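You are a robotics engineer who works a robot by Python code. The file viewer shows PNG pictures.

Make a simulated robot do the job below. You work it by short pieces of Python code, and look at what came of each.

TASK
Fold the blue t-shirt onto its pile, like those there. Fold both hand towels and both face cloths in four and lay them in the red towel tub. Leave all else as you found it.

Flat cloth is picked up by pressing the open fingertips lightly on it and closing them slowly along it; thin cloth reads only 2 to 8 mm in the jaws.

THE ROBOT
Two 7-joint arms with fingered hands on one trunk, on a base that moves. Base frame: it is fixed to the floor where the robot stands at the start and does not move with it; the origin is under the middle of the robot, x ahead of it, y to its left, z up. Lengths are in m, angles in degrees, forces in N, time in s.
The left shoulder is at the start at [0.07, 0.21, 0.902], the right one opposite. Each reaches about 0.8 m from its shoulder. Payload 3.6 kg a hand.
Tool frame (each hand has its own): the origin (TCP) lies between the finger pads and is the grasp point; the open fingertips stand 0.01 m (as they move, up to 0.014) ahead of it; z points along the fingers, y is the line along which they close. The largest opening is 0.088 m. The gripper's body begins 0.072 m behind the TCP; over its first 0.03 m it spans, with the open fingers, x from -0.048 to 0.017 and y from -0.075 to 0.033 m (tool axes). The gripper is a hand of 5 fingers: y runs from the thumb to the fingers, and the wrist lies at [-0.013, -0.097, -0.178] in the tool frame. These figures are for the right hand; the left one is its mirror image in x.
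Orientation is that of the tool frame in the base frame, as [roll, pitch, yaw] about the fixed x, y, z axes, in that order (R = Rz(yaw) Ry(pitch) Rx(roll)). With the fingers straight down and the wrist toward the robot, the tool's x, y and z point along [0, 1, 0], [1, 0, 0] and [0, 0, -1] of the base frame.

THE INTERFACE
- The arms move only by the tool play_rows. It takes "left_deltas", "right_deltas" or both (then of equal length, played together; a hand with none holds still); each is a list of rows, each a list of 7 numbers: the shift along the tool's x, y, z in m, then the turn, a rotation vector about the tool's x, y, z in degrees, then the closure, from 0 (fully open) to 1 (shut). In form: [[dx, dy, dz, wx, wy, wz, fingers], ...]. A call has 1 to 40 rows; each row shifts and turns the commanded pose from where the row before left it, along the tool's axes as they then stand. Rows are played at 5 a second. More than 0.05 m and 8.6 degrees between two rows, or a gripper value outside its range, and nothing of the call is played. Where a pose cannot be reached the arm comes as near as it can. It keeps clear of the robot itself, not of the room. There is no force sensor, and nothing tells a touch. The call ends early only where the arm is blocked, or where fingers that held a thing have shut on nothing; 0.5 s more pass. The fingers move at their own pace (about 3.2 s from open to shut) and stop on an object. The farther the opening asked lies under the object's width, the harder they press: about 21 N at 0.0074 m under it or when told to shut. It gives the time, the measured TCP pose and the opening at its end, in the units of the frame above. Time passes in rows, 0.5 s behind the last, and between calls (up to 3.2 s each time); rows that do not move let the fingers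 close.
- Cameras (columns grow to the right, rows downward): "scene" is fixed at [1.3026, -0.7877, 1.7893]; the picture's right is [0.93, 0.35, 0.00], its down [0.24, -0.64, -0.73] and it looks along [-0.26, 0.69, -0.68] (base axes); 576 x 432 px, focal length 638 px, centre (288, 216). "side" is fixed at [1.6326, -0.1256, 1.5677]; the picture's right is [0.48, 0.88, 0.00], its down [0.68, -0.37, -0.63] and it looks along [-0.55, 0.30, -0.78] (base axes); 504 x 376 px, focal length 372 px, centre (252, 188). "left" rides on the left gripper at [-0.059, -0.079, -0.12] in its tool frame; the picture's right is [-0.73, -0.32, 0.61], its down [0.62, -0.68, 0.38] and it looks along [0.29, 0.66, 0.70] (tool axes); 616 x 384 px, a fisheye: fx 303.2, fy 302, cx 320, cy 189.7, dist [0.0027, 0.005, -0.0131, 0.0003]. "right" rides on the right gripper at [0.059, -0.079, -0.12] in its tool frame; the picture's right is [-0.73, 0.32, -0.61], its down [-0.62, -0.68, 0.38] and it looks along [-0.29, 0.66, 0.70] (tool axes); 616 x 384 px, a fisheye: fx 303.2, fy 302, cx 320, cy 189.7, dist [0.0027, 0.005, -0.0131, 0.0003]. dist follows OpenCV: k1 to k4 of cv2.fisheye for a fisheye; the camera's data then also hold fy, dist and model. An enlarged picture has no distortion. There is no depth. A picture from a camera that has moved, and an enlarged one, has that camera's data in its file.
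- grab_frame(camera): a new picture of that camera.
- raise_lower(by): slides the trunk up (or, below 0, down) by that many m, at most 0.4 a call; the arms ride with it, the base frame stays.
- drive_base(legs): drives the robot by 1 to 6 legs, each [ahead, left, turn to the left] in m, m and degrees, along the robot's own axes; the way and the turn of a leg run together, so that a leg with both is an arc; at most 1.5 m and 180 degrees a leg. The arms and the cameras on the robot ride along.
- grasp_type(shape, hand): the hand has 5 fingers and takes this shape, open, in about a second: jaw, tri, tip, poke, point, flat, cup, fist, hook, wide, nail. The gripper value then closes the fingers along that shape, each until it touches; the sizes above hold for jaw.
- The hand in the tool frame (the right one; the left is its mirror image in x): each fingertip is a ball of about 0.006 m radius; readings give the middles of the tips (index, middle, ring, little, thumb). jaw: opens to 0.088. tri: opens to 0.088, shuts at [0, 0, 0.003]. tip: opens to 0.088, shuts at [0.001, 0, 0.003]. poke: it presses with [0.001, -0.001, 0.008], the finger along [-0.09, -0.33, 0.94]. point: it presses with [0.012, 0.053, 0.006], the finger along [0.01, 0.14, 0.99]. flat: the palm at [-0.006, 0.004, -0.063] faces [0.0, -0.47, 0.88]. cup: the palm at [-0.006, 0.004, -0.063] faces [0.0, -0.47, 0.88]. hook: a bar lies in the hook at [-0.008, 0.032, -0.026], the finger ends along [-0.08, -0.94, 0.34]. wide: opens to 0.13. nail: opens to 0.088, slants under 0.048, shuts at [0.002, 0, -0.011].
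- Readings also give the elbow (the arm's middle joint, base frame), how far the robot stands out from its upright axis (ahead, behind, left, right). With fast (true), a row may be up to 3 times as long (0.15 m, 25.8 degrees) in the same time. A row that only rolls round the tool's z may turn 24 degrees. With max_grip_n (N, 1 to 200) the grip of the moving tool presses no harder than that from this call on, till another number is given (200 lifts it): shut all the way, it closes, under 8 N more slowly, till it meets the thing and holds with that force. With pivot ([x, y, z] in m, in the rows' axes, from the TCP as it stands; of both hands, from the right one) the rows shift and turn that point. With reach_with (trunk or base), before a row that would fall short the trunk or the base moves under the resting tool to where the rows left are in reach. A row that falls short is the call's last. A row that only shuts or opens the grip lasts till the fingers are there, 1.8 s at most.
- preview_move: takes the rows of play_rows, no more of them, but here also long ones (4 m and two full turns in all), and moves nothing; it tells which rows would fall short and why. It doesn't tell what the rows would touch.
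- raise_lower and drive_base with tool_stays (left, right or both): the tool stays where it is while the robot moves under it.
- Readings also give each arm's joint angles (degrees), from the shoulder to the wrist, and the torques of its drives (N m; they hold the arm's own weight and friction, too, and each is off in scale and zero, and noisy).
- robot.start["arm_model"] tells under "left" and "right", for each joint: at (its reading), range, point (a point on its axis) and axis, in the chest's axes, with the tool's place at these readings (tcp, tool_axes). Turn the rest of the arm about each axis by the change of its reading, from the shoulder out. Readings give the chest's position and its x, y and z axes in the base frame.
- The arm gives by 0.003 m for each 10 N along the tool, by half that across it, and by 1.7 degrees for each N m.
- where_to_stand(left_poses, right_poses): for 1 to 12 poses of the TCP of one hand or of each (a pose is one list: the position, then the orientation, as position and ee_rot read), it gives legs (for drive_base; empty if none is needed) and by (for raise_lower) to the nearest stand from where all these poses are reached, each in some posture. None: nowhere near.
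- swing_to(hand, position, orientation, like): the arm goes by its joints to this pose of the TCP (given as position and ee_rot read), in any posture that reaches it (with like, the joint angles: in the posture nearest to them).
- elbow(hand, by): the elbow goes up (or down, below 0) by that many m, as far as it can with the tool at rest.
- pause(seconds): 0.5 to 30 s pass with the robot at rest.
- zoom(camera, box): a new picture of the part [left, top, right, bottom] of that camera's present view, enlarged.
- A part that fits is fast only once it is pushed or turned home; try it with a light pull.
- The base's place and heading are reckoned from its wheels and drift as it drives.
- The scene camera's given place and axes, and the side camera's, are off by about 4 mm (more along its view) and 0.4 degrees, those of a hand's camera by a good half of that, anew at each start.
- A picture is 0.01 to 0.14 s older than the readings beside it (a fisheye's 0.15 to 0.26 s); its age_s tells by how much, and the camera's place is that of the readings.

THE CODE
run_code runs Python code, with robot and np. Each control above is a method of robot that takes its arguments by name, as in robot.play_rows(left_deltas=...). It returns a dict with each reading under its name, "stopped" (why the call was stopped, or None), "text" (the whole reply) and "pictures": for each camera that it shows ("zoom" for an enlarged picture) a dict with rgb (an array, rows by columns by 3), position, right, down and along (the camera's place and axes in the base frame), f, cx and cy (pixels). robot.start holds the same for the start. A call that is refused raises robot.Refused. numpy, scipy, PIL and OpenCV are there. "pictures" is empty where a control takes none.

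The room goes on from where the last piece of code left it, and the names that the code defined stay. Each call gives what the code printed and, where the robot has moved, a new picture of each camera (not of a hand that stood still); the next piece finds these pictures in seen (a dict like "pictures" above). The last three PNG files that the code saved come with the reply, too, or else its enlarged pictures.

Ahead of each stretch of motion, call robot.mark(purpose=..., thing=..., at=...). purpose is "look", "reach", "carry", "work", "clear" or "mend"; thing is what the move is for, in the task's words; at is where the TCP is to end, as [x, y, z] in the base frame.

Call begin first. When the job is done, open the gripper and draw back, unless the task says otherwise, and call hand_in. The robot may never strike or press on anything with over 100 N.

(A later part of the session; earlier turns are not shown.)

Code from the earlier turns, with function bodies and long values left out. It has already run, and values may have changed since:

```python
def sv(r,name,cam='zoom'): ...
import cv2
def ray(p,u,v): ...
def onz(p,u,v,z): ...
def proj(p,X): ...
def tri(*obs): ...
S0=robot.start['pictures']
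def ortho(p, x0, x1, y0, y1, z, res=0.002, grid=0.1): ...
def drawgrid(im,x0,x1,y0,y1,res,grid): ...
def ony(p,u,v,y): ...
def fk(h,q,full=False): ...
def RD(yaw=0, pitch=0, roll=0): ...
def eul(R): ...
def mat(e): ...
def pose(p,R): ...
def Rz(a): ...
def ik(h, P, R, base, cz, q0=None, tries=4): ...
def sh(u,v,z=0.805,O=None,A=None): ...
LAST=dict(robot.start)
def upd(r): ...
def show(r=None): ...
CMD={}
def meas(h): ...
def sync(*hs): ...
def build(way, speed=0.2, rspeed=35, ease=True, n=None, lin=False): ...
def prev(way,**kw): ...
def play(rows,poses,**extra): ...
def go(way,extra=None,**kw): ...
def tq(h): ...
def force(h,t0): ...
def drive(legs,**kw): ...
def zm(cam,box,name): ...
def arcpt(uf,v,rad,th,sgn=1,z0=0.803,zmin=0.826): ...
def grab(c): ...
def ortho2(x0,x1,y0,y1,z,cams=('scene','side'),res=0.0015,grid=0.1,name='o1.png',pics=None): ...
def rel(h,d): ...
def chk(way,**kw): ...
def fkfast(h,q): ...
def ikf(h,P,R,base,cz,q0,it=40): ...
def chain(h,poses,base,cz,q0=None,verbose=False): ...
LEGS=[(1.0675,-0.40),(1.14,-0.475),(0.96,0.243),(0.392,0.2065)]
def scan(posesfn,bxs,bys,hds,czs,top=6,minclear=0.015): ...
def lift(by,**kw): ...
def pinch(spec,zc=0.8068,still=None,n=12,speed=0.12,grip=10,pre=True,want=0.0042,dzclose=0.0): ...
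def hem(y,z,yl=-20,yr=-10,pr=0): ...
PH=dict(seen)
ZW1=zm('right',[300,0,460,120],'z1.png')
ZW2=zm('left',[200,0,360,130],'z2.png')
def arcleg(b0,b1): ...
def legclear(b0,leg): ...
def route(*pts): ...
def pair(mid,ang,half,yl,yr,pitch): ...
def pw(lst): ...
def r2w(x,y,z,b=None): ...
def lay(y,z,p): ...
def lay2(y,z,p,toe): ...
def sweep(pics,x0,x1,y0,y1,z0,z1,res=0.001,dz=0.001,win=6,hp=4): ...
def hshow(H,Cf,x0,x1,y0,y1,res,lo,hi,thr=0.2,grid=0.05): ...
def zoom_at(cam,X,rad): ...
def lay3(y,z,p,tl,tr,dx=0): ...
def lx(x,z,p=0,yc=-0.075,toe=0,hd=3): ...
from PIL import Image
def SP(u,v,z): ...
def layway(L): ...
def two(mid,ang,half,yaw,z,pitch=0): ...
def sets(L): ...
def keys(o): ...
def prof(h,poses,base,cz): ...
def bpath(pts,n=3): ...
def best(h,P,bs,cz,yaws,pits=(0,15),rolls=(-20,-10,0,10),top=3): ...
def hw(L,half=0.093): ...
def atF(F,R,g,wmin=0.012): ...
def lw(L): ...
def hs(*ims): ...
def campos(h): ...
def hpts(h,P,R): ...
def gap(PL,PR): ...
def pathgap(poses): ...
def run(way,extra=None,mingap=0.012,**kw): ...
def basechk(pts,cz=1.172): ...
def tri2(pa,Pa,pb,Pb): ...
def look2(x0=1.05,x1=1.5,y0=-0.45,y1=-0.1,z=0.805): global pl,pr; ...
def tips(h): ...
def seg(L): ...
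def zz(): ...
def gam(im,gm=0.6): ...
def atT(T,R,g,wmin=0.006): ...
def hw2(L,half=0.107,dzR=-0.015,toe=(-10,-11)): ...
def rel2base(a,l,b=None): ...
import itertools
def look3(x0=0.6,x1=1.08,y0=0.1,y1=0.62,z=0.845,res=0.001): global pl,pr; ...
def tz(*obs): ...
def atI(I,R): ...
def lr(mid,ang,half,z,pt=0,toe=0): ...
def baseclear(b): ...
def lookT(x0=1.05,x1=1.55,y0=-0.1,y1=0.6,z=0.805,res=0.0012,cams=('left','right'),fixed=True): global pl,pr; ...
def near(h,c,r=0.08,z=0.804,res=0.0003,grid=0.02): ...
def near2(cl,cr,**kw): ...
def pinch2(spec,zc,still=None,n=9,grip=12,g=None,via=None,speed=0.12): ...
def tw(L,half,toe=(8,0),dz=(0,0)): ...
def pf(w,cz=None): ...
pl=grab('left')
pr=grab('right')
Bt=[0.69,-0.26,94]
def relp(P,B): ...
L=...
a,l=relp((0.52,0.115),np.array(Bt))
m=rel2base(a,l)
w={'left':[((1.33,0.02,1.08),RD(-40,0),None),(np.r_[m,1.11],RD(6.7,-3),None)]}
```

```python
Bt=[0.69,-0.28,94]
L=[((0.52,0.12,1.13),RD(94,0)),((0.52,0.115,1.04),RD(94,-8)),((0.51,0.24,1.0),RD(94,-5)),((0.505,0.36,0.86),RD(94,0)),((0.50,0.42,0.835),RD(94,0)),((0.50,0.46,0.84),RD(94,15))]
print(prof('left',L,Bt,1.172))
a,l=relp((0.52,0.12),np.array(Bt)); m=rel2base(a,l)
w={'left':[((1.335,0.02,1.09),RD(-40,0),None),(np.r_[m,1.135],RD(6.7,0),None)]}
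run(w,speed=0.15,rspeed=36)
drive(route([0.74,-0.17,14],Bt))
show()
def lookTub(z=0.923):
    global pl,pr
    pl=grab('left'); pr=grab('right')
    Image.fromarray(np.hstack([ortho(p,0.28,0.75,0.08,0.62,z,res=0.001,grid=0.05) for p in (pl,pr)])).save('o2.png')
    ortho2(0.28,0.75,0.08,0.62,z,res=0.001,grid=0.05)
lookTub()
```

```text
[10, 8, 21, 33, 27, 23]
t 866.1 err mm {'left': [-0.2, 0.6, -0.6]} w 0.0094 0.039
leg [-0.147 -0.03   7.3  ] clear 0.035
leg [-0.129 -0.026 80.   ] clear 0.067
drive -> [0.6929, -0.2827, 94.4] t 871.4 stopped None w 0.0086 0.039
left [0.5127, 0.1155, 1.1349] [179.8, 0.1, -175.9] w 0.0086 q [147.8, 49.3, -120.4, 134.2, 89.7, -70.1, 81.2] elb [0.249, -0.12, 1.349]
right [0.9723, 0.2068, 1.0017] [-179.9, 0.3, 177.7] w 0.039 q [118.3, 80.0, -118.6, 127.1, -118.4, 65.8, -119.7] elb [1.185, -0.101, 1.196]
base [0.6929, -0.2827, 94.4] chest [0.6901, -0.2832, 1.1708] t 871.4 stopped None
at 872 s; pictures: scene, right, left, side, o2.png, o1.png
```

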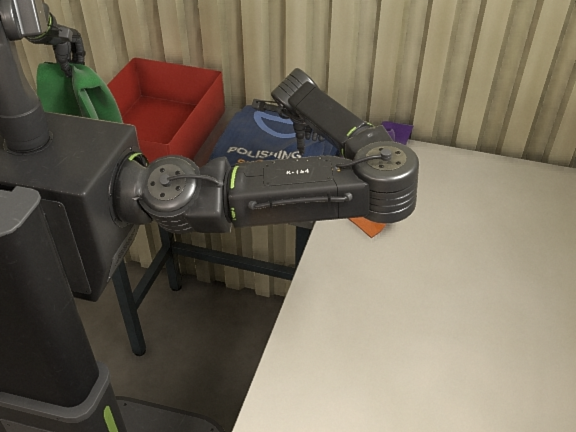

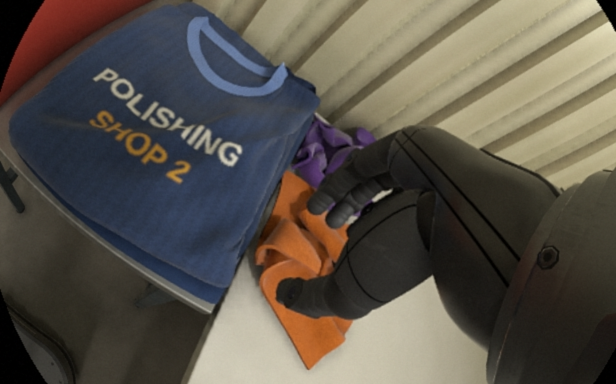

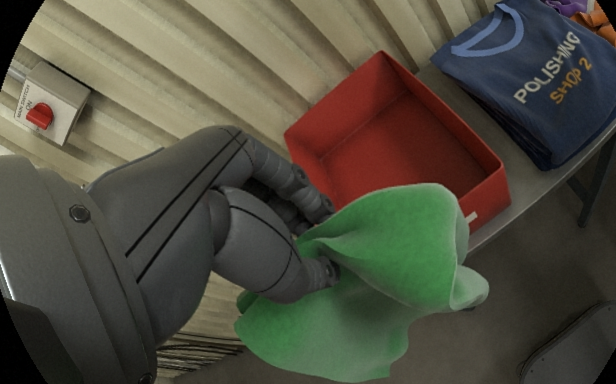

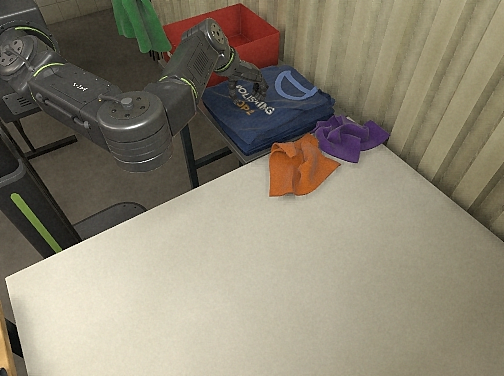

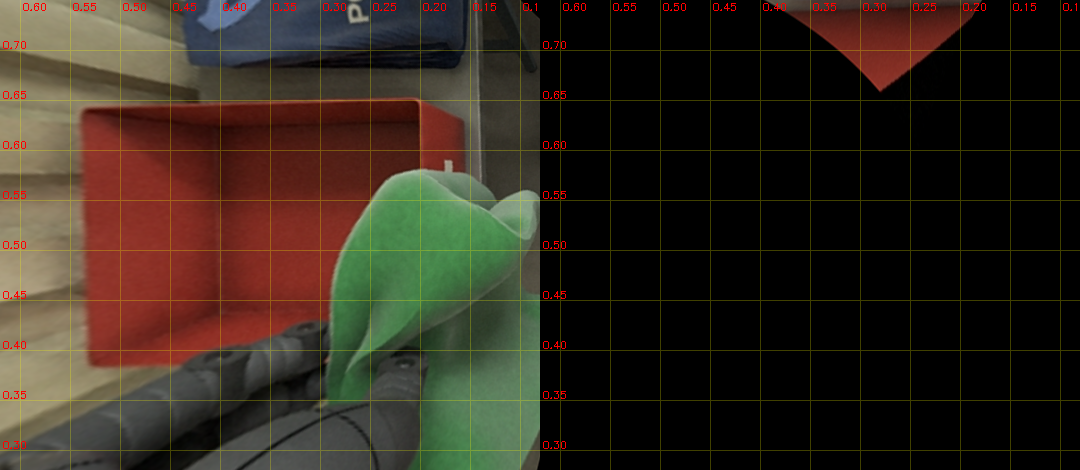

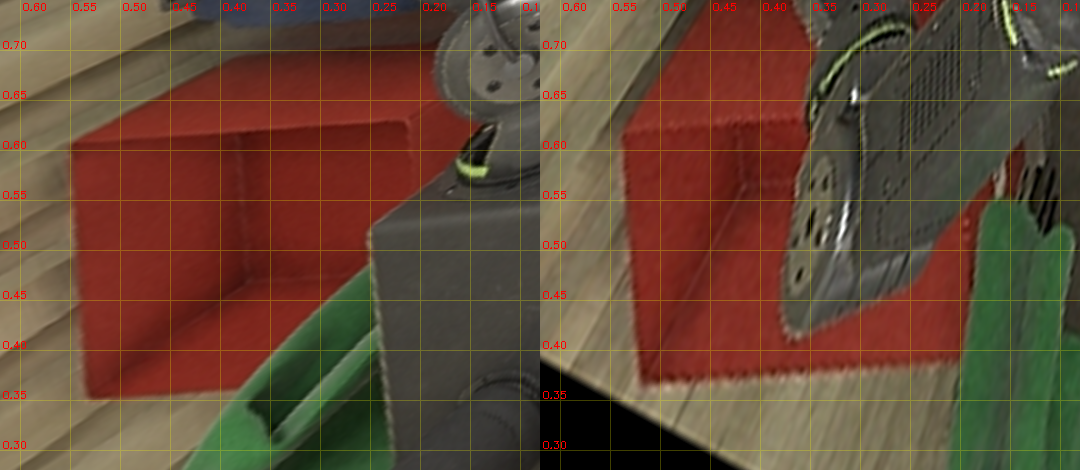

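```python
zl=zm('left',[220,150,500,384],'z1.png'); zm('side',[90,0,190,75],'z3.png');zm('scene',[15,10,145,140],'z4.png');print(LAST['left_fingertips'])
```

```text
[[-0.0055, 0.0082, 0.0026], [0.0099, 0.0124, 0.0023], [0.0231, 0.009, 0.0012], [0.0363, 0.0059, -0.0095], [0.0077, -0.0111, 0.0007]]
at 874 s; pictures: z1.png, z3.png, z4.png
```

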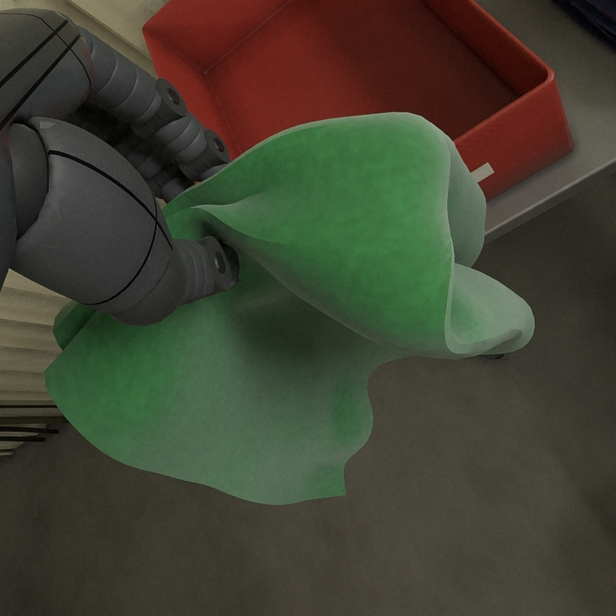

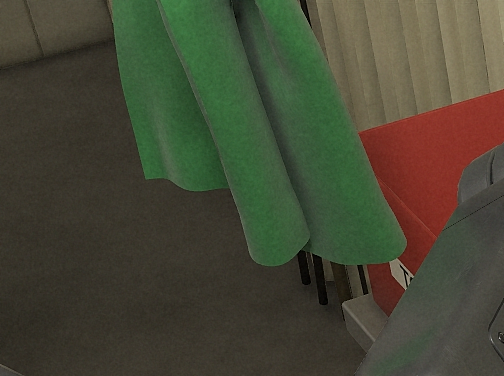

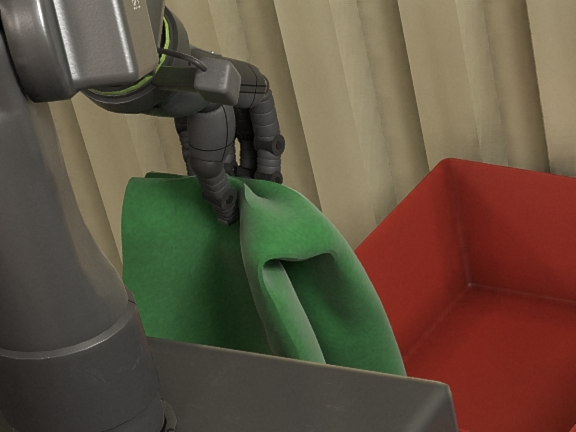

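```python
robot.mark(purpose='carry',thing='green hand towel',at=[0.516,0.44,0.845])
w={'left':[((0.521,0.125,1.06),RD(92,-8),None),((0.521,0.2,1.035),RD(92,-10),None),((0.520,0.28,1.0),RD(92,-10),None),((0.519,0.345,0.92),RD(92,-8),None),((0.517,0.40,0.865),RD(92,-4),None),((0.516,0.435,0.848),RD(92,-2),None)]}
pf(w)
run(w,speed=0.12)
lookTub(0.81)
zl=zm('left',[220,100,616,384],'z1.png')
```

```text
{'left': [12, 19, 23, 28, 33, 10]}
t 879.7 err mm {'left': [0.3, 0.7, 0.1]} w 0.0066 0.039
at 880 s; pictures: scene, left, side, o2.png, o1.png, z1.png
```

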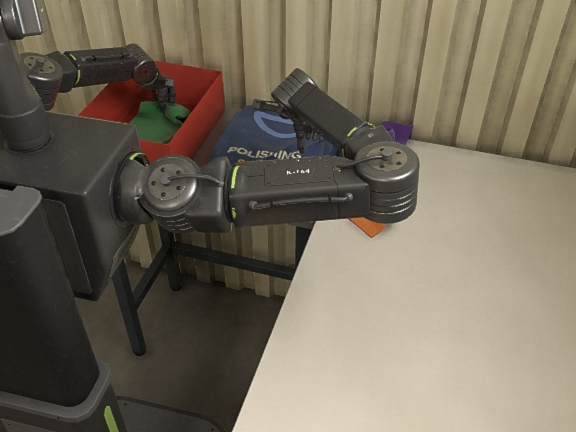

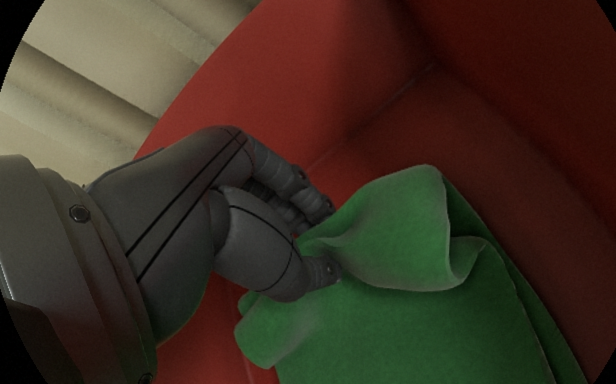

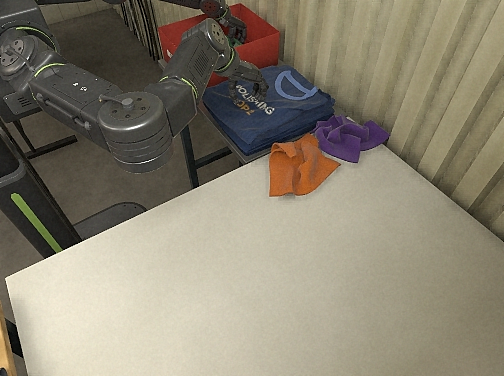

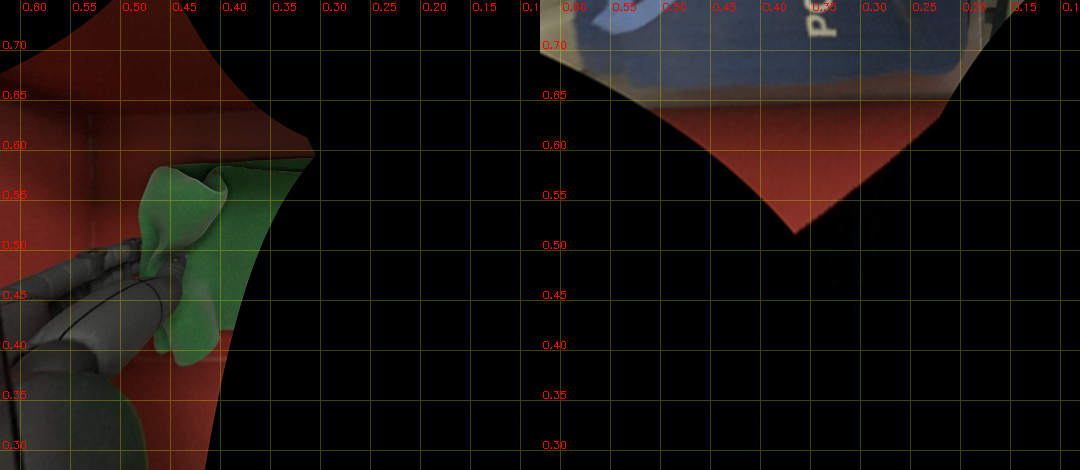

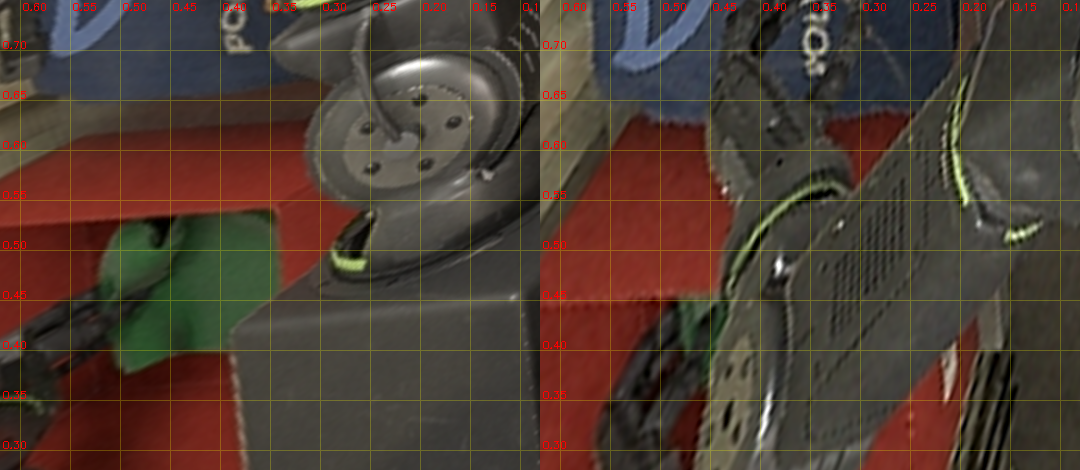

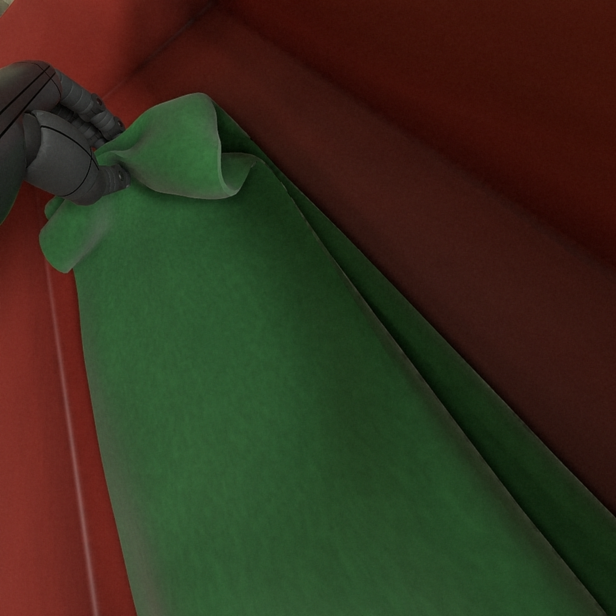

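```python
go({'left':[((0.516,0.444,0.830),RD(92,0),None)]},n=3)
robot.mark(purpose='clear',thing='green hand towel',at=[0.516,0.42,0.93])
g=0.58; T=np.array([0.516,0.437,0.827]); R=RD(92,14)
w={'left':[(atT(T,R,g),R,g),(atT(T+[0,0.02,0.008],RD(92,20),0.65),RD(92,20),0.65),(atT(T+[0,0.018,0.05],RD(92,20),0.65),RD(92,20),None),((0.505,0.40,0.93),RD(92,5),0.6)]}
pf(w); print([np.round(x[0],3) for x in w['left']])
run(w,speed=0.1)
lookTub(0.815)
zl=zm('left',[220,100,616,384],'z1.png')
```

```text
t 880.9 err mm {'left': [1.2, 0.3, 0.6]} w 0.0066 0.039
{'left': [18, 15, 26, 31]}
[array([0.515, 0.46 , 0.836]), array([0.515, 0.476, 0.845]), array([0.515, 0.474, 0.887]), array([0.505, 0.4  , 0.93 ])]
t 885.4 err mm {'left': [0.4, 0.5, -0.4]} w 0.0355 0.039
at 885 s; pictures: scene, left, side, o2.png, o1.png, z1.png
```

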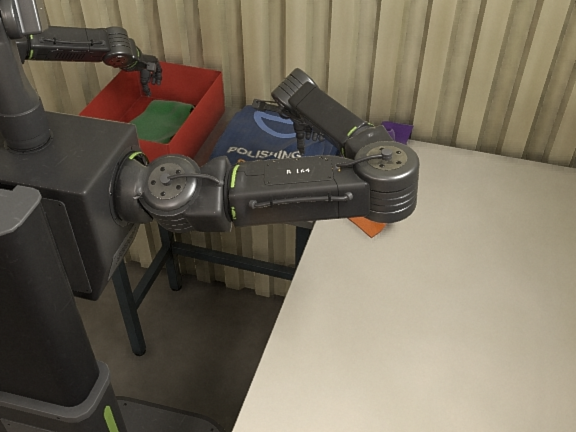

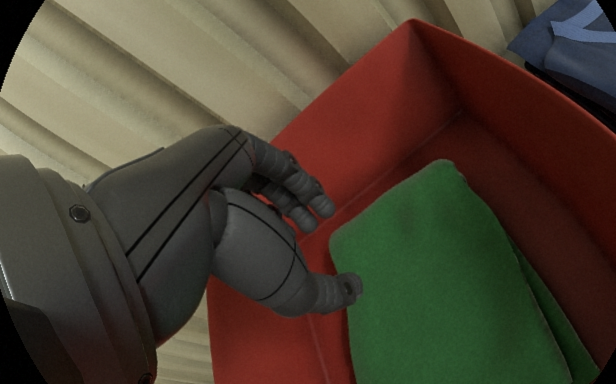

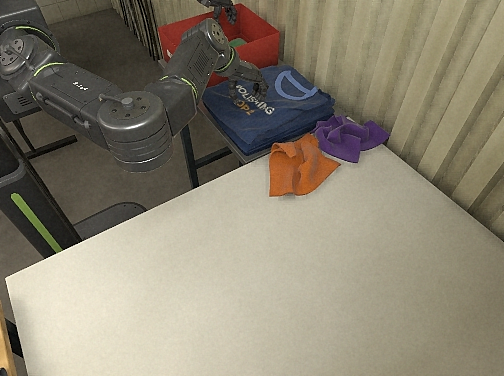

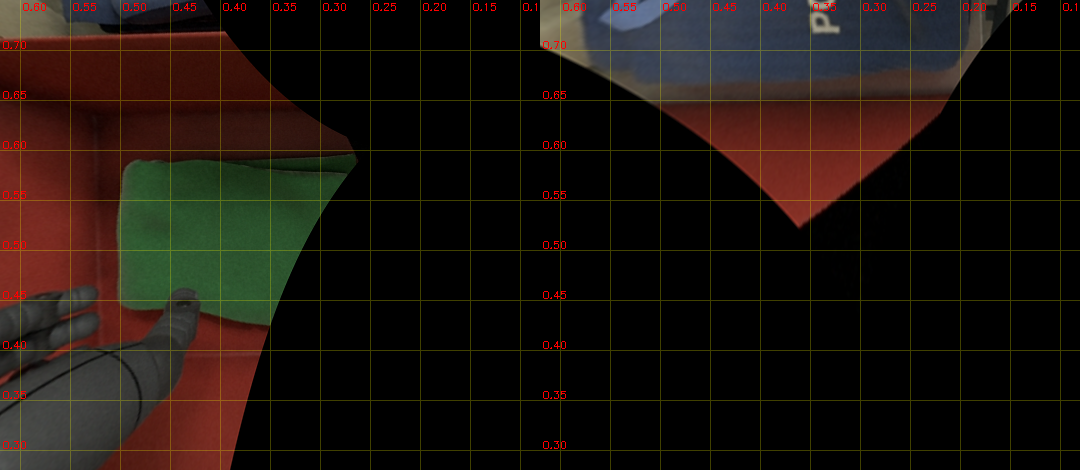

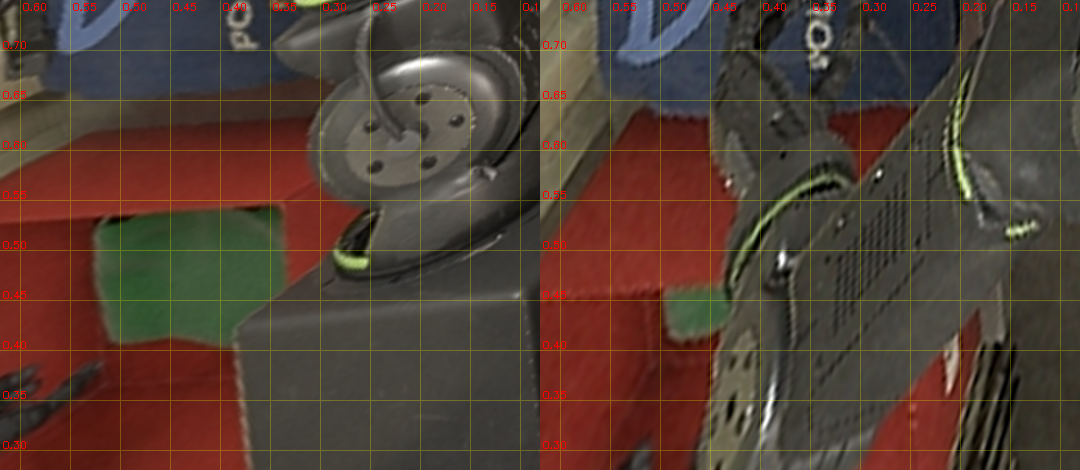

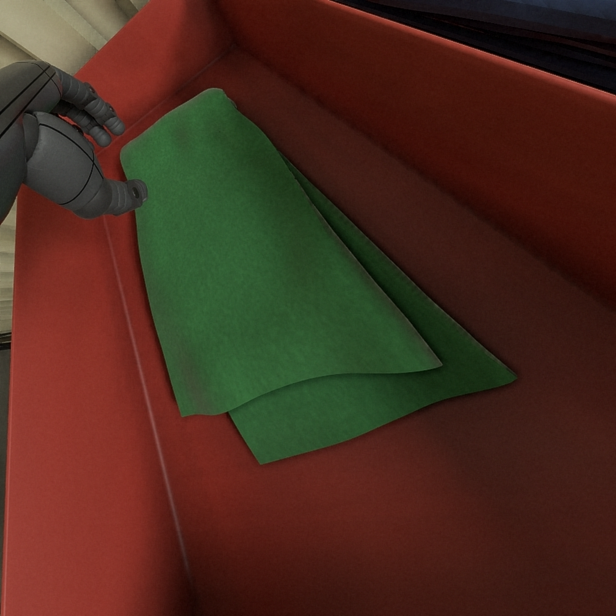

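```python
Image.fromarray(gam(ortho(zl,0.35,0.7,0.17,0.56,0.808,res=0.0006,grid=0.05),0.75)).save('o2.png')
for uv in [(183,416),(443,367),(262,463),(517,378),(122,152),(222,90)]: print(np.round(onz(zl,*uv,0.808),3))
```

```text
[0.421 0.275 0.808]
[0.576 0.272 0.808]
[0.465 0.252 0.808]
[0.597 0.265 0.808]
[0.444 0.501 0.808]
[0.591 0.488 0.808]
at 885 s; pictures: o2.png
```

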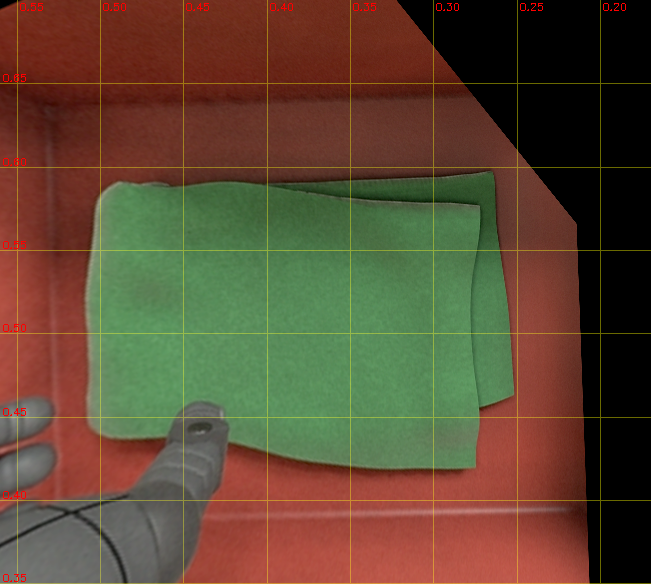

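```python
print({k:(v if k!='rgb' else v.shape) for k,v in zl.items()})
P=np.array([[0.465,0.255,0.805],[0.42,0.275,0.805],[0.597,0.265,0.805]])
print(proj(pl,P))
z2=robot.zoom(camera='left',box=[330,300,616,384])['pictures']['zoom']; Image.fromarray(gam(z2['rgb'],0.6)).save('z1.png')
Image.fromarray(cv2.resize(gam(zl['rgb'][330:490,160:540],0.6),None,fx=3,fy=3,interpolation=cv2.INTER_CUBIC)).save('z2.png')
```

```text
{'position': array([0.5685, 0.3139, 1.0435]), 'right': array([ 0.7341, -0.2416, -0.6346]), 'down': array([-0.6007, -0.6669, -0.4411]), 'along': array([-0.3166,  0.7049, -0.6347]), 'f': 234.6, 'cx': 112.8, 'cy': 112.8, 'age_s': 0.196, 'rgb': (616, 616, 3)}
[[440.7175 467.014 ]
 [383.898  460.768 ]
 [598.9639 371.8733]]
at 885 s; pictures: z1.png, z2.png
```

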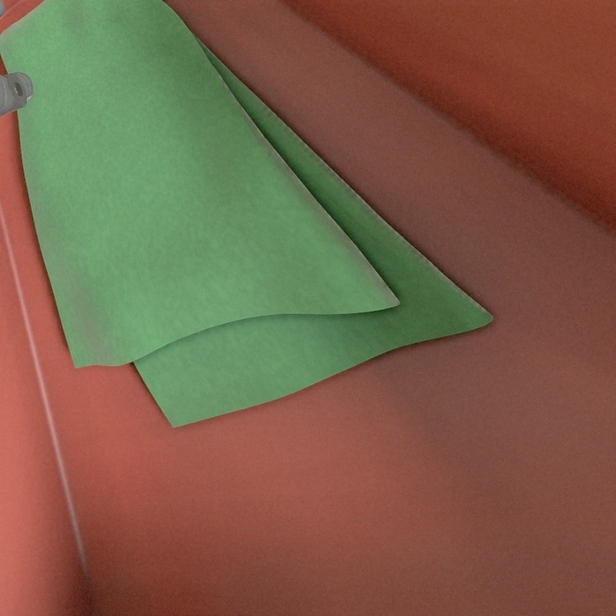

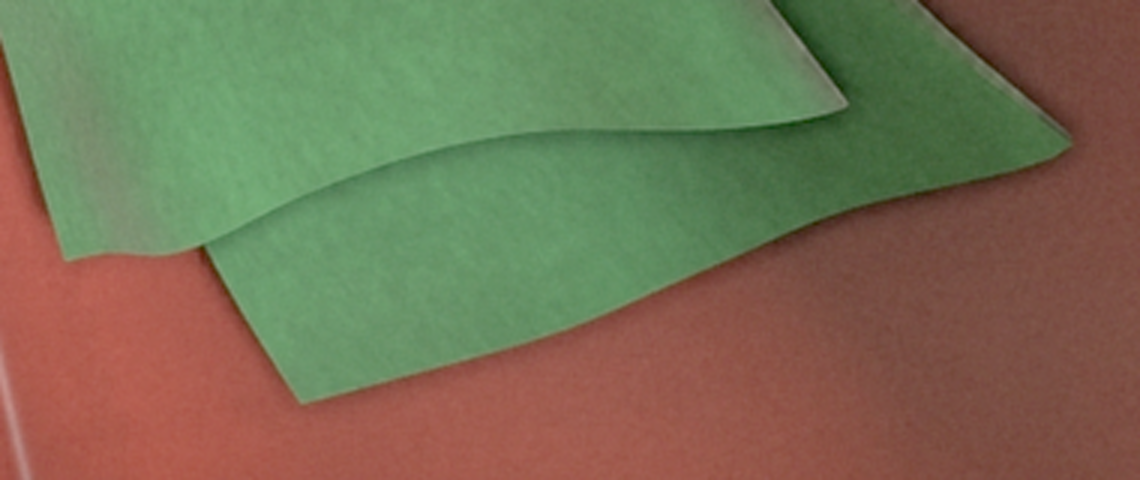

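```python
robot.mark(purpose='work',thing='green hand towel',at=[0.53,0.30,0.822])
R=RD(92,-14); g=0.7
F=np.array([0.515,0.312,0.0])
w={'left':[(atF(F+[0,0.01,0.875],R,g),R,g),(atF(F+[0,0,0.832],R,g),R,g)]}
pf(w); run(w,speed=0.15)
T0={h:tq(h) for h in ('left','right')}
go({'left':[(atF(F+[0,0,0.8175],R,g),R,g)]},n=3)
print(force('left',T0['left']),tips('left'))
zl=zm('left',[220,100,616,384],'z1.png')
```

```text
{'left': [26, 28]}
t 887.4 err mm {'left': [0.9, 0.2, -1.0]} w 0.0277 0.039
t 888.3 err mm {'left': [0.7, 1.0, 2.9]} w 0.0269 0.039
[-0.3  1.1  6.4] [[0.5204 0.3121 0.821 ]
 [0.5066 0.3116 0.8221]
 [0.4927 0.3124 0.8234]
 [0.4803 0.3166 0.8329]
 [0.5177 0.2755 0.8306]]
at 888 s; pictures: scene, left, side, z1.png
```

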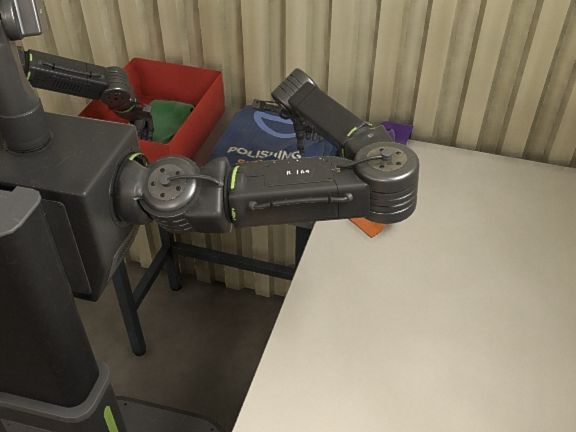

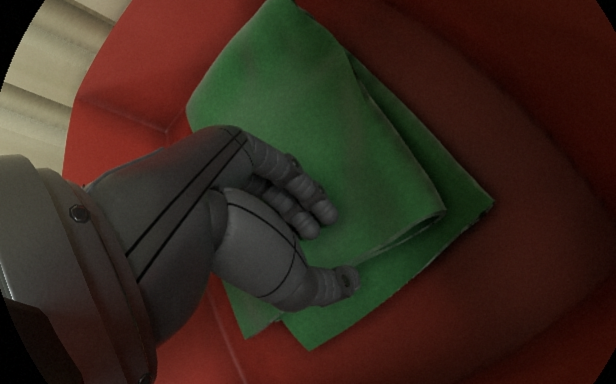

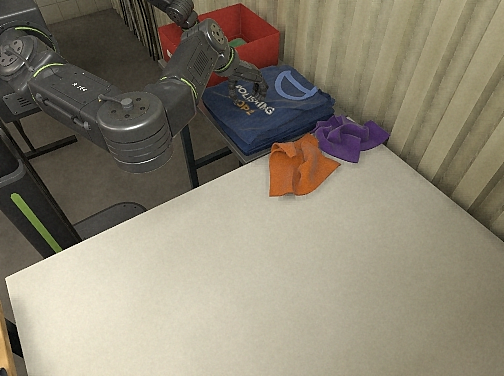

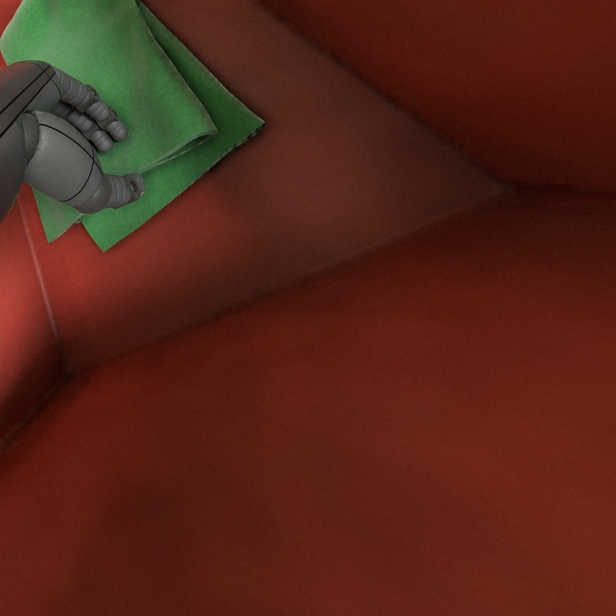

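```python
go({'left':[(atF(F+[0.002,0,0.8205],R,g),R,g),(atF(F+[0.024,-0.005,0.8205],R,g),R,g)]},n=5,lin=True)
print(force('left',T0['left']),tips('left')[:2])
robot.mark(purpose='clear',thing='green hand towel',at=[0.53,0.25,1.0])
p=CMD['left'][0].copy()
w={'left':[(p+[0,0.002,0.05],R,None),((0.53,0.27,0.985),RD(92,-10),0.55)]}
run(w,speed=0.18)
zl=zm('left',[220,100,616,384],'z1.png')
Image.fromarray(gam(ortho(zl,0.35,0.7,0.17,0.56,0.812,res=0.0006,grid=0.05),0.75)).save('o2.png')
```

```text
t 889.9 err mm {'left': [-0.9, 1.7, 1.2]} w 0.0285 0.039
[-3.7  1.4  3.1] [[0.5423 0.3095 0.8224]
 [0.5296 0.3088 0.8223]]
t 891.8 err mm {'left': [0.6, -0.1, -0.6]} w 0.0386 0.039
at 892 s; pictures: scene, left, side, z1.png, o2.png
```

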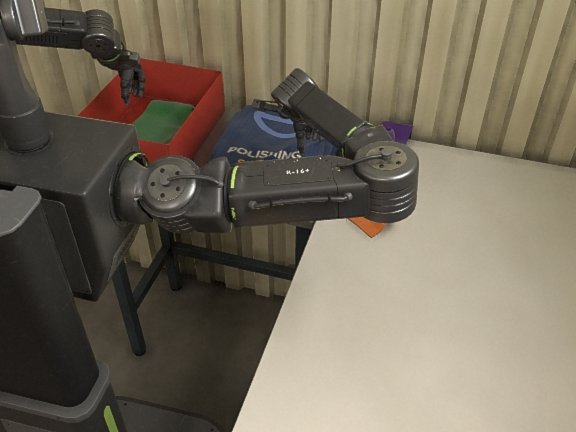

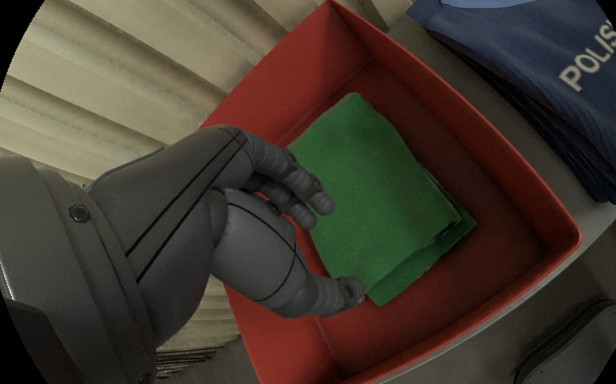

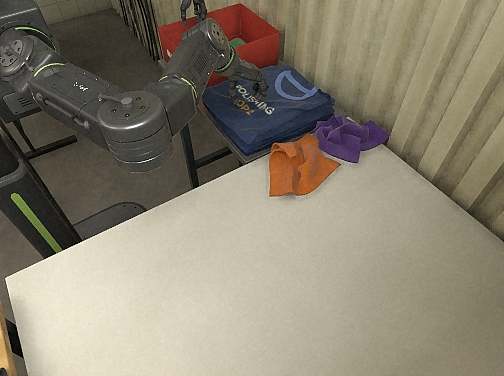

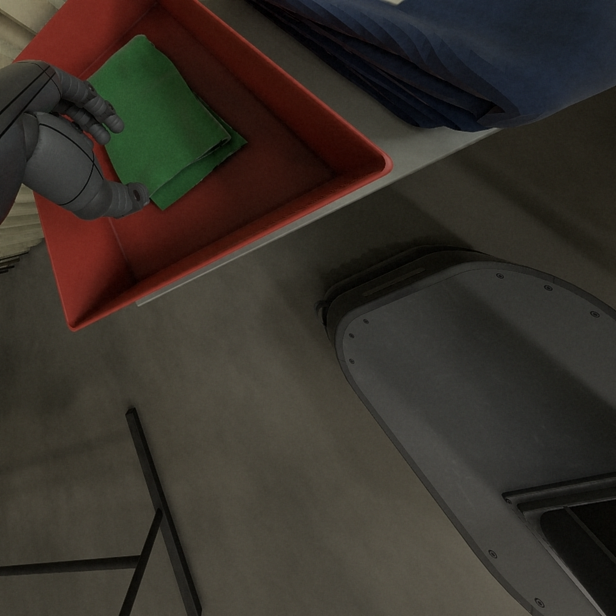

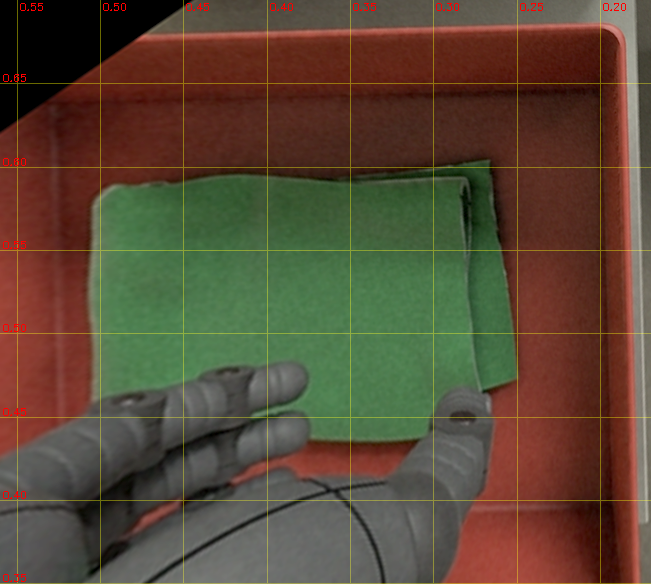

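```python
print(type(PH), PH.keys() if hasattr(PH,'keys') else '')
for nm,p in (('a',ZW1),('b',ZW2)):
    print(p['position']); Image.fromarray(p['rgb']).save(nm+'.png')
P=PH if 'rgb' in PH else PH['right']
print(P['position']); Image.fromarray(P['rgb']).save('c.png')
```

```text
<class 'dict'> dict_keys(['scene', 'right', 'left', 'side'])
[ 1.2267 -0.1188  1.3397]
[ 1.3141 -0.1246  1.3413]
[ 1.2272 -0.1187  1.3394]
at 892 s; pictures: a.png, b.png, c.png
```

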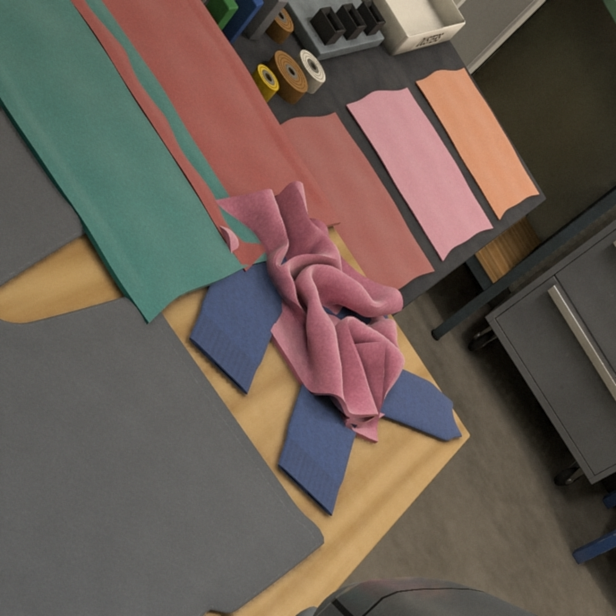

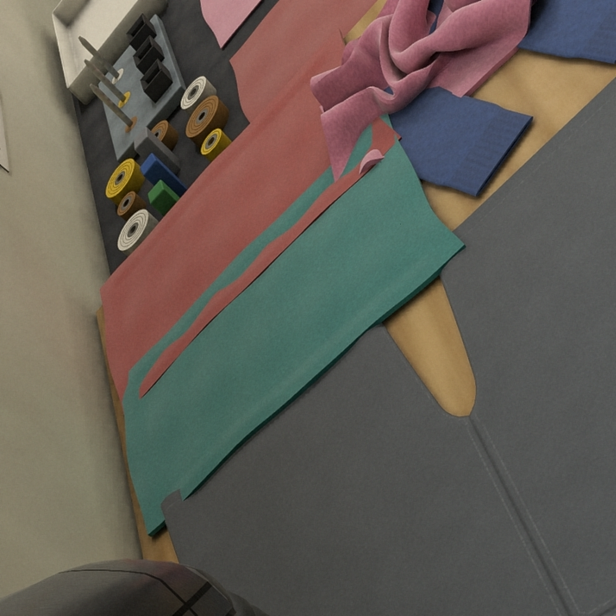

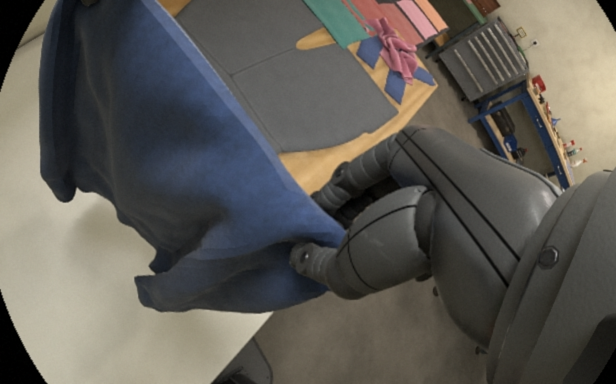

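```python
a=ortho(ZW1,0.9,1.75,-1.6,-0.7,0.85,res=0.0013,grid=0.1); b_=ortho(P,0.3,1.9,-2.0,-0.3,0.0,res=0.0024,grid=0.2)
Image.fromarray(a).save('o1.png'); Image.fromarray(b_).save('o2.png')
pr=grab('right'); 
for c in ('left','right'): print(c,S0[c]['position'])
Image.fromarray(np.hstack([S0['left']['rgb'],S0['right']['rgb']])).save('h.png')
```

```text
left [0.4258 0.1534 1.0367]
right [0.3935 0.0769 1.0317]
at 892 s; pictures: o1.png, o2.png, h.png
```

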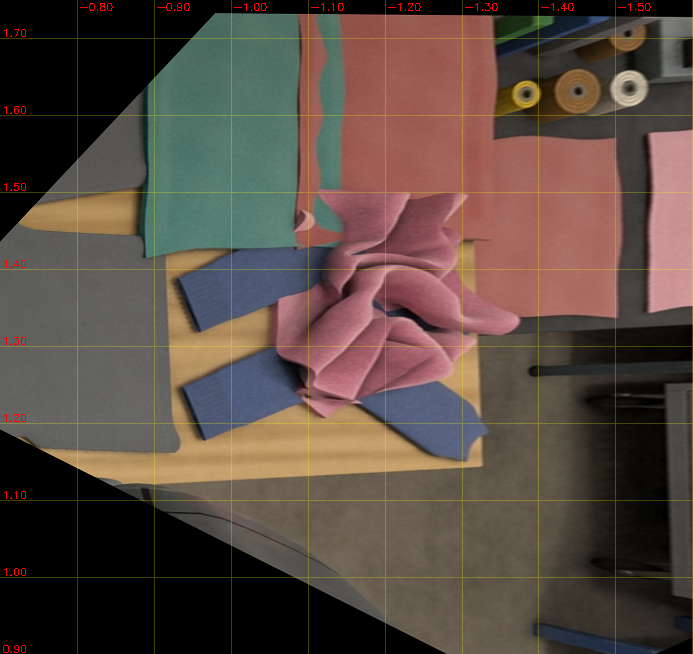

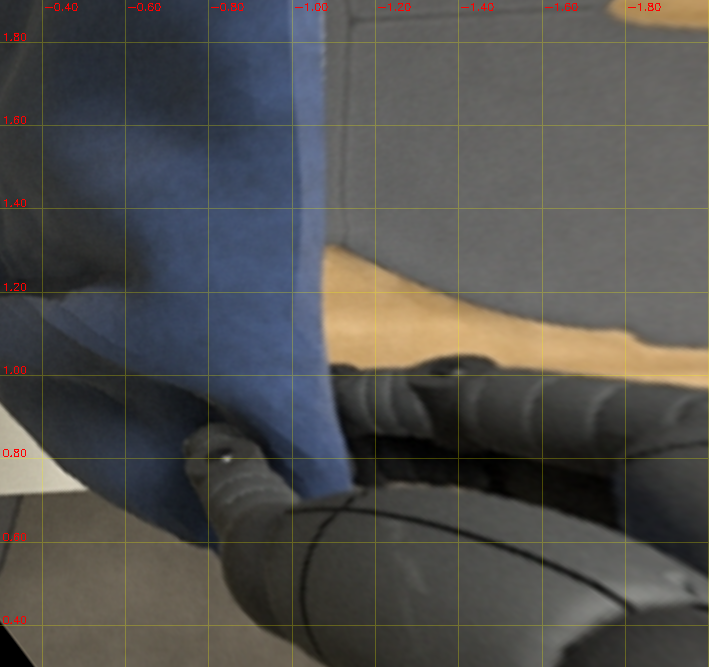

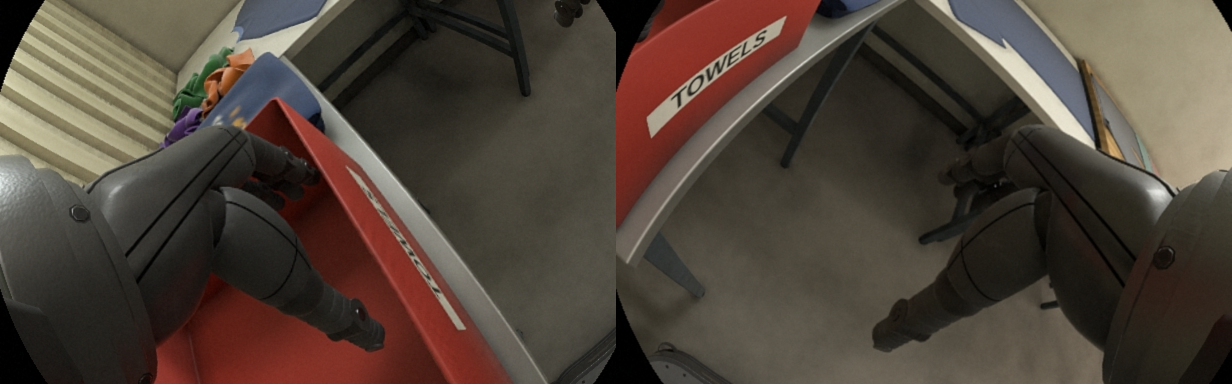

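```python
LEGS.append((1.17,-1.27))
for pts in ([[0.66,-0.50,10],[0.78,-0.90,0]],[[0.64,-0.55,20],[0.78,-0.90,0]],[[0.78,-0.90,0]],[[0.70,-0.88,0]]):
    print(pts); route(*pts)
```

```text
[[0.66, -0.5, 10], [0.78, -0.9, 0]]
leg [ -0.21   -0.118 -84.4  ] clear 0.004
leg [  0.085  -0.409 -10.   ] clear 0.09
[[0.64, -0.55, 20], [0.78, -0.9, 0]]
leg [ -0.272  -0.108 -74.4  ] clear 0.014
leg [  0.077  -0.371 -20.   ] clear 0.113
[[0.78, -0.9, 0]]
leg [ -0.442  -0.543 -94.4  ] clear -0.123
[[0.7, -0.88, 0]]
leg [ -0.487  -0.462 -94.4  ] clear -0.09
at 892 s; pictures: none, as the robot has not moved
```

```python
def bestroute(B,xs,ys,hs,want=0.045):
    b=LAST['robot x, y, heading']; res=[]
    for m in itertools.product(xs,ys,hs):
        l1=arcleg(b,m); l2=arcleg(m,B); c=min(legclear(b,l1),legclear(m,l2))
        cost=sum(np.hypot(l[0],l[1])+0.004*abs(l[2]) for l in (l1,l2))
        res.append((-min(c,want),cost,c,m))
    res.sort(); print(res[0]); return route(list(res[0][3]),B)
legs=bestroute([0.78,-0.90,0],[0.58,0.62,0.66],[-0.35,-0.45,-0.55],[0,20,40,60])
robot.mark(purpose='reach',thing='pink hand towel',at=[1.25,-1.21,1.0])
drive(legs); show()
def lookW(z=0.86):
    global pl,pr
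    pl=grab('left'); pr=grab('right')
    Image.fromarray(np.hstack([ortho(p,1.1,1.6,-1.4,-0.9,z,res=0.0008,grid=0.05) for p in (pl,pr)])).save('o2.png')
lookW()
```

```text
(-0.045, np.float64(1.023804997254604), 0.052, (0.66, -0.35, 20))
leg [ -0.08  -0.01 -74.4 ] clear 0.052
leg [  0.023  -0.565 -20.   ] clear 0.062
drive -> [0.7609, -0.9028, -2.2] t 898.9 stopped None w 0.0386 0.039
left [1.3334, -0.8097, 0.9844] [-169.8, 0.0, 85.2] w 0.0386 q [107.9, 34.3, -113.0, 97.9, 78.1, -62.5, 65.6] elb [1.106, -0.555, 1.243]
right [1.2192, -1.2413, 1.0012] [-179.9, 0.2, 81.0] w 0.039 q [119.2, 80.0, -119.5, 127.2, -118.3, 65.7, -119.7] elb [0.888, -1.416, 1.196]
base [0.7609, -0.9028, -2.2] chest [0.7663, -0.9038, 1.1706] t 898.9 stopped None
at 899 s; pictures: scene, right, left, side, o2.png
```

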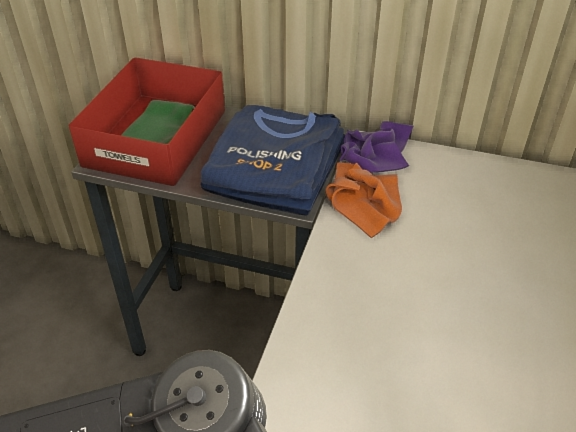

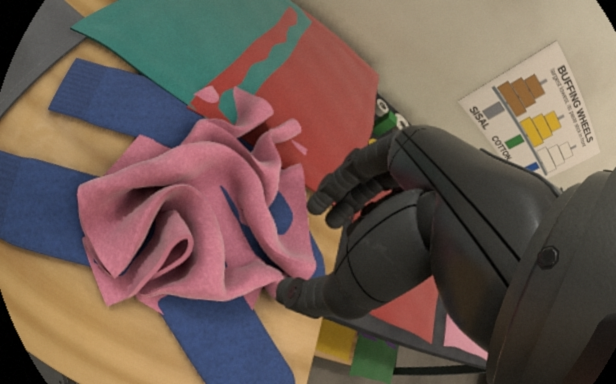

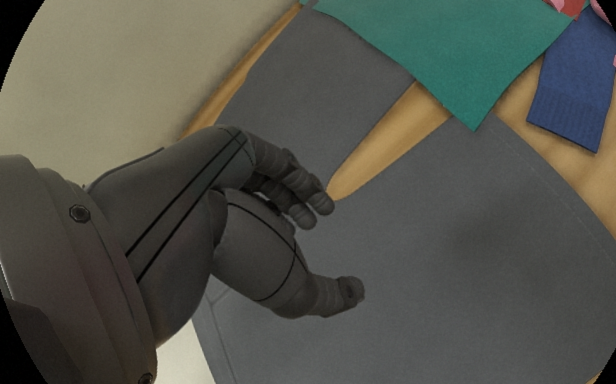

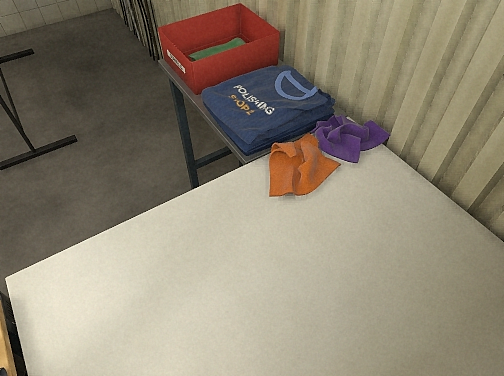

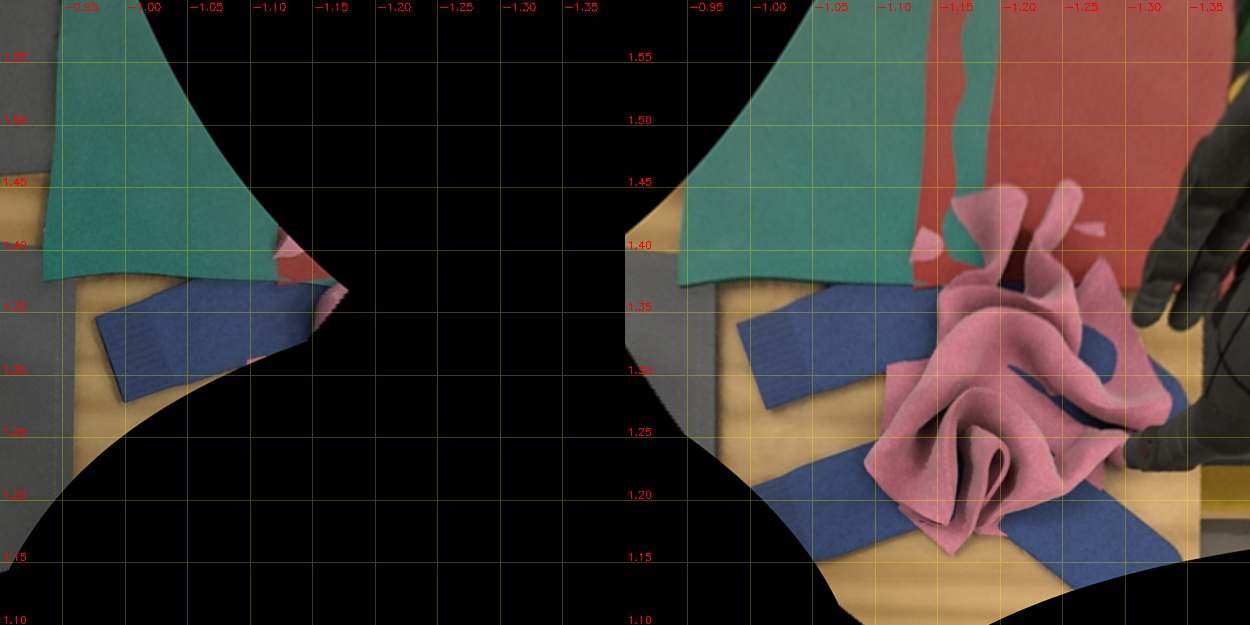

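```python
zp=zm('right',[60,70,330,330],'z1.png'); Image.fromarray(cv2.resize(zp['rgb'],None,fx=1.6,fy=1.6,interpolation=cv2.INTER_CUBIC)).save('z1.png')
zp2=zm('right',[65,200,195,330],'z2.png'); zp3=zm('left',[500,0,616,120],'z3.png')
```

```text
at 899 s; pictures: z1.png, z2.png, z3.png
```

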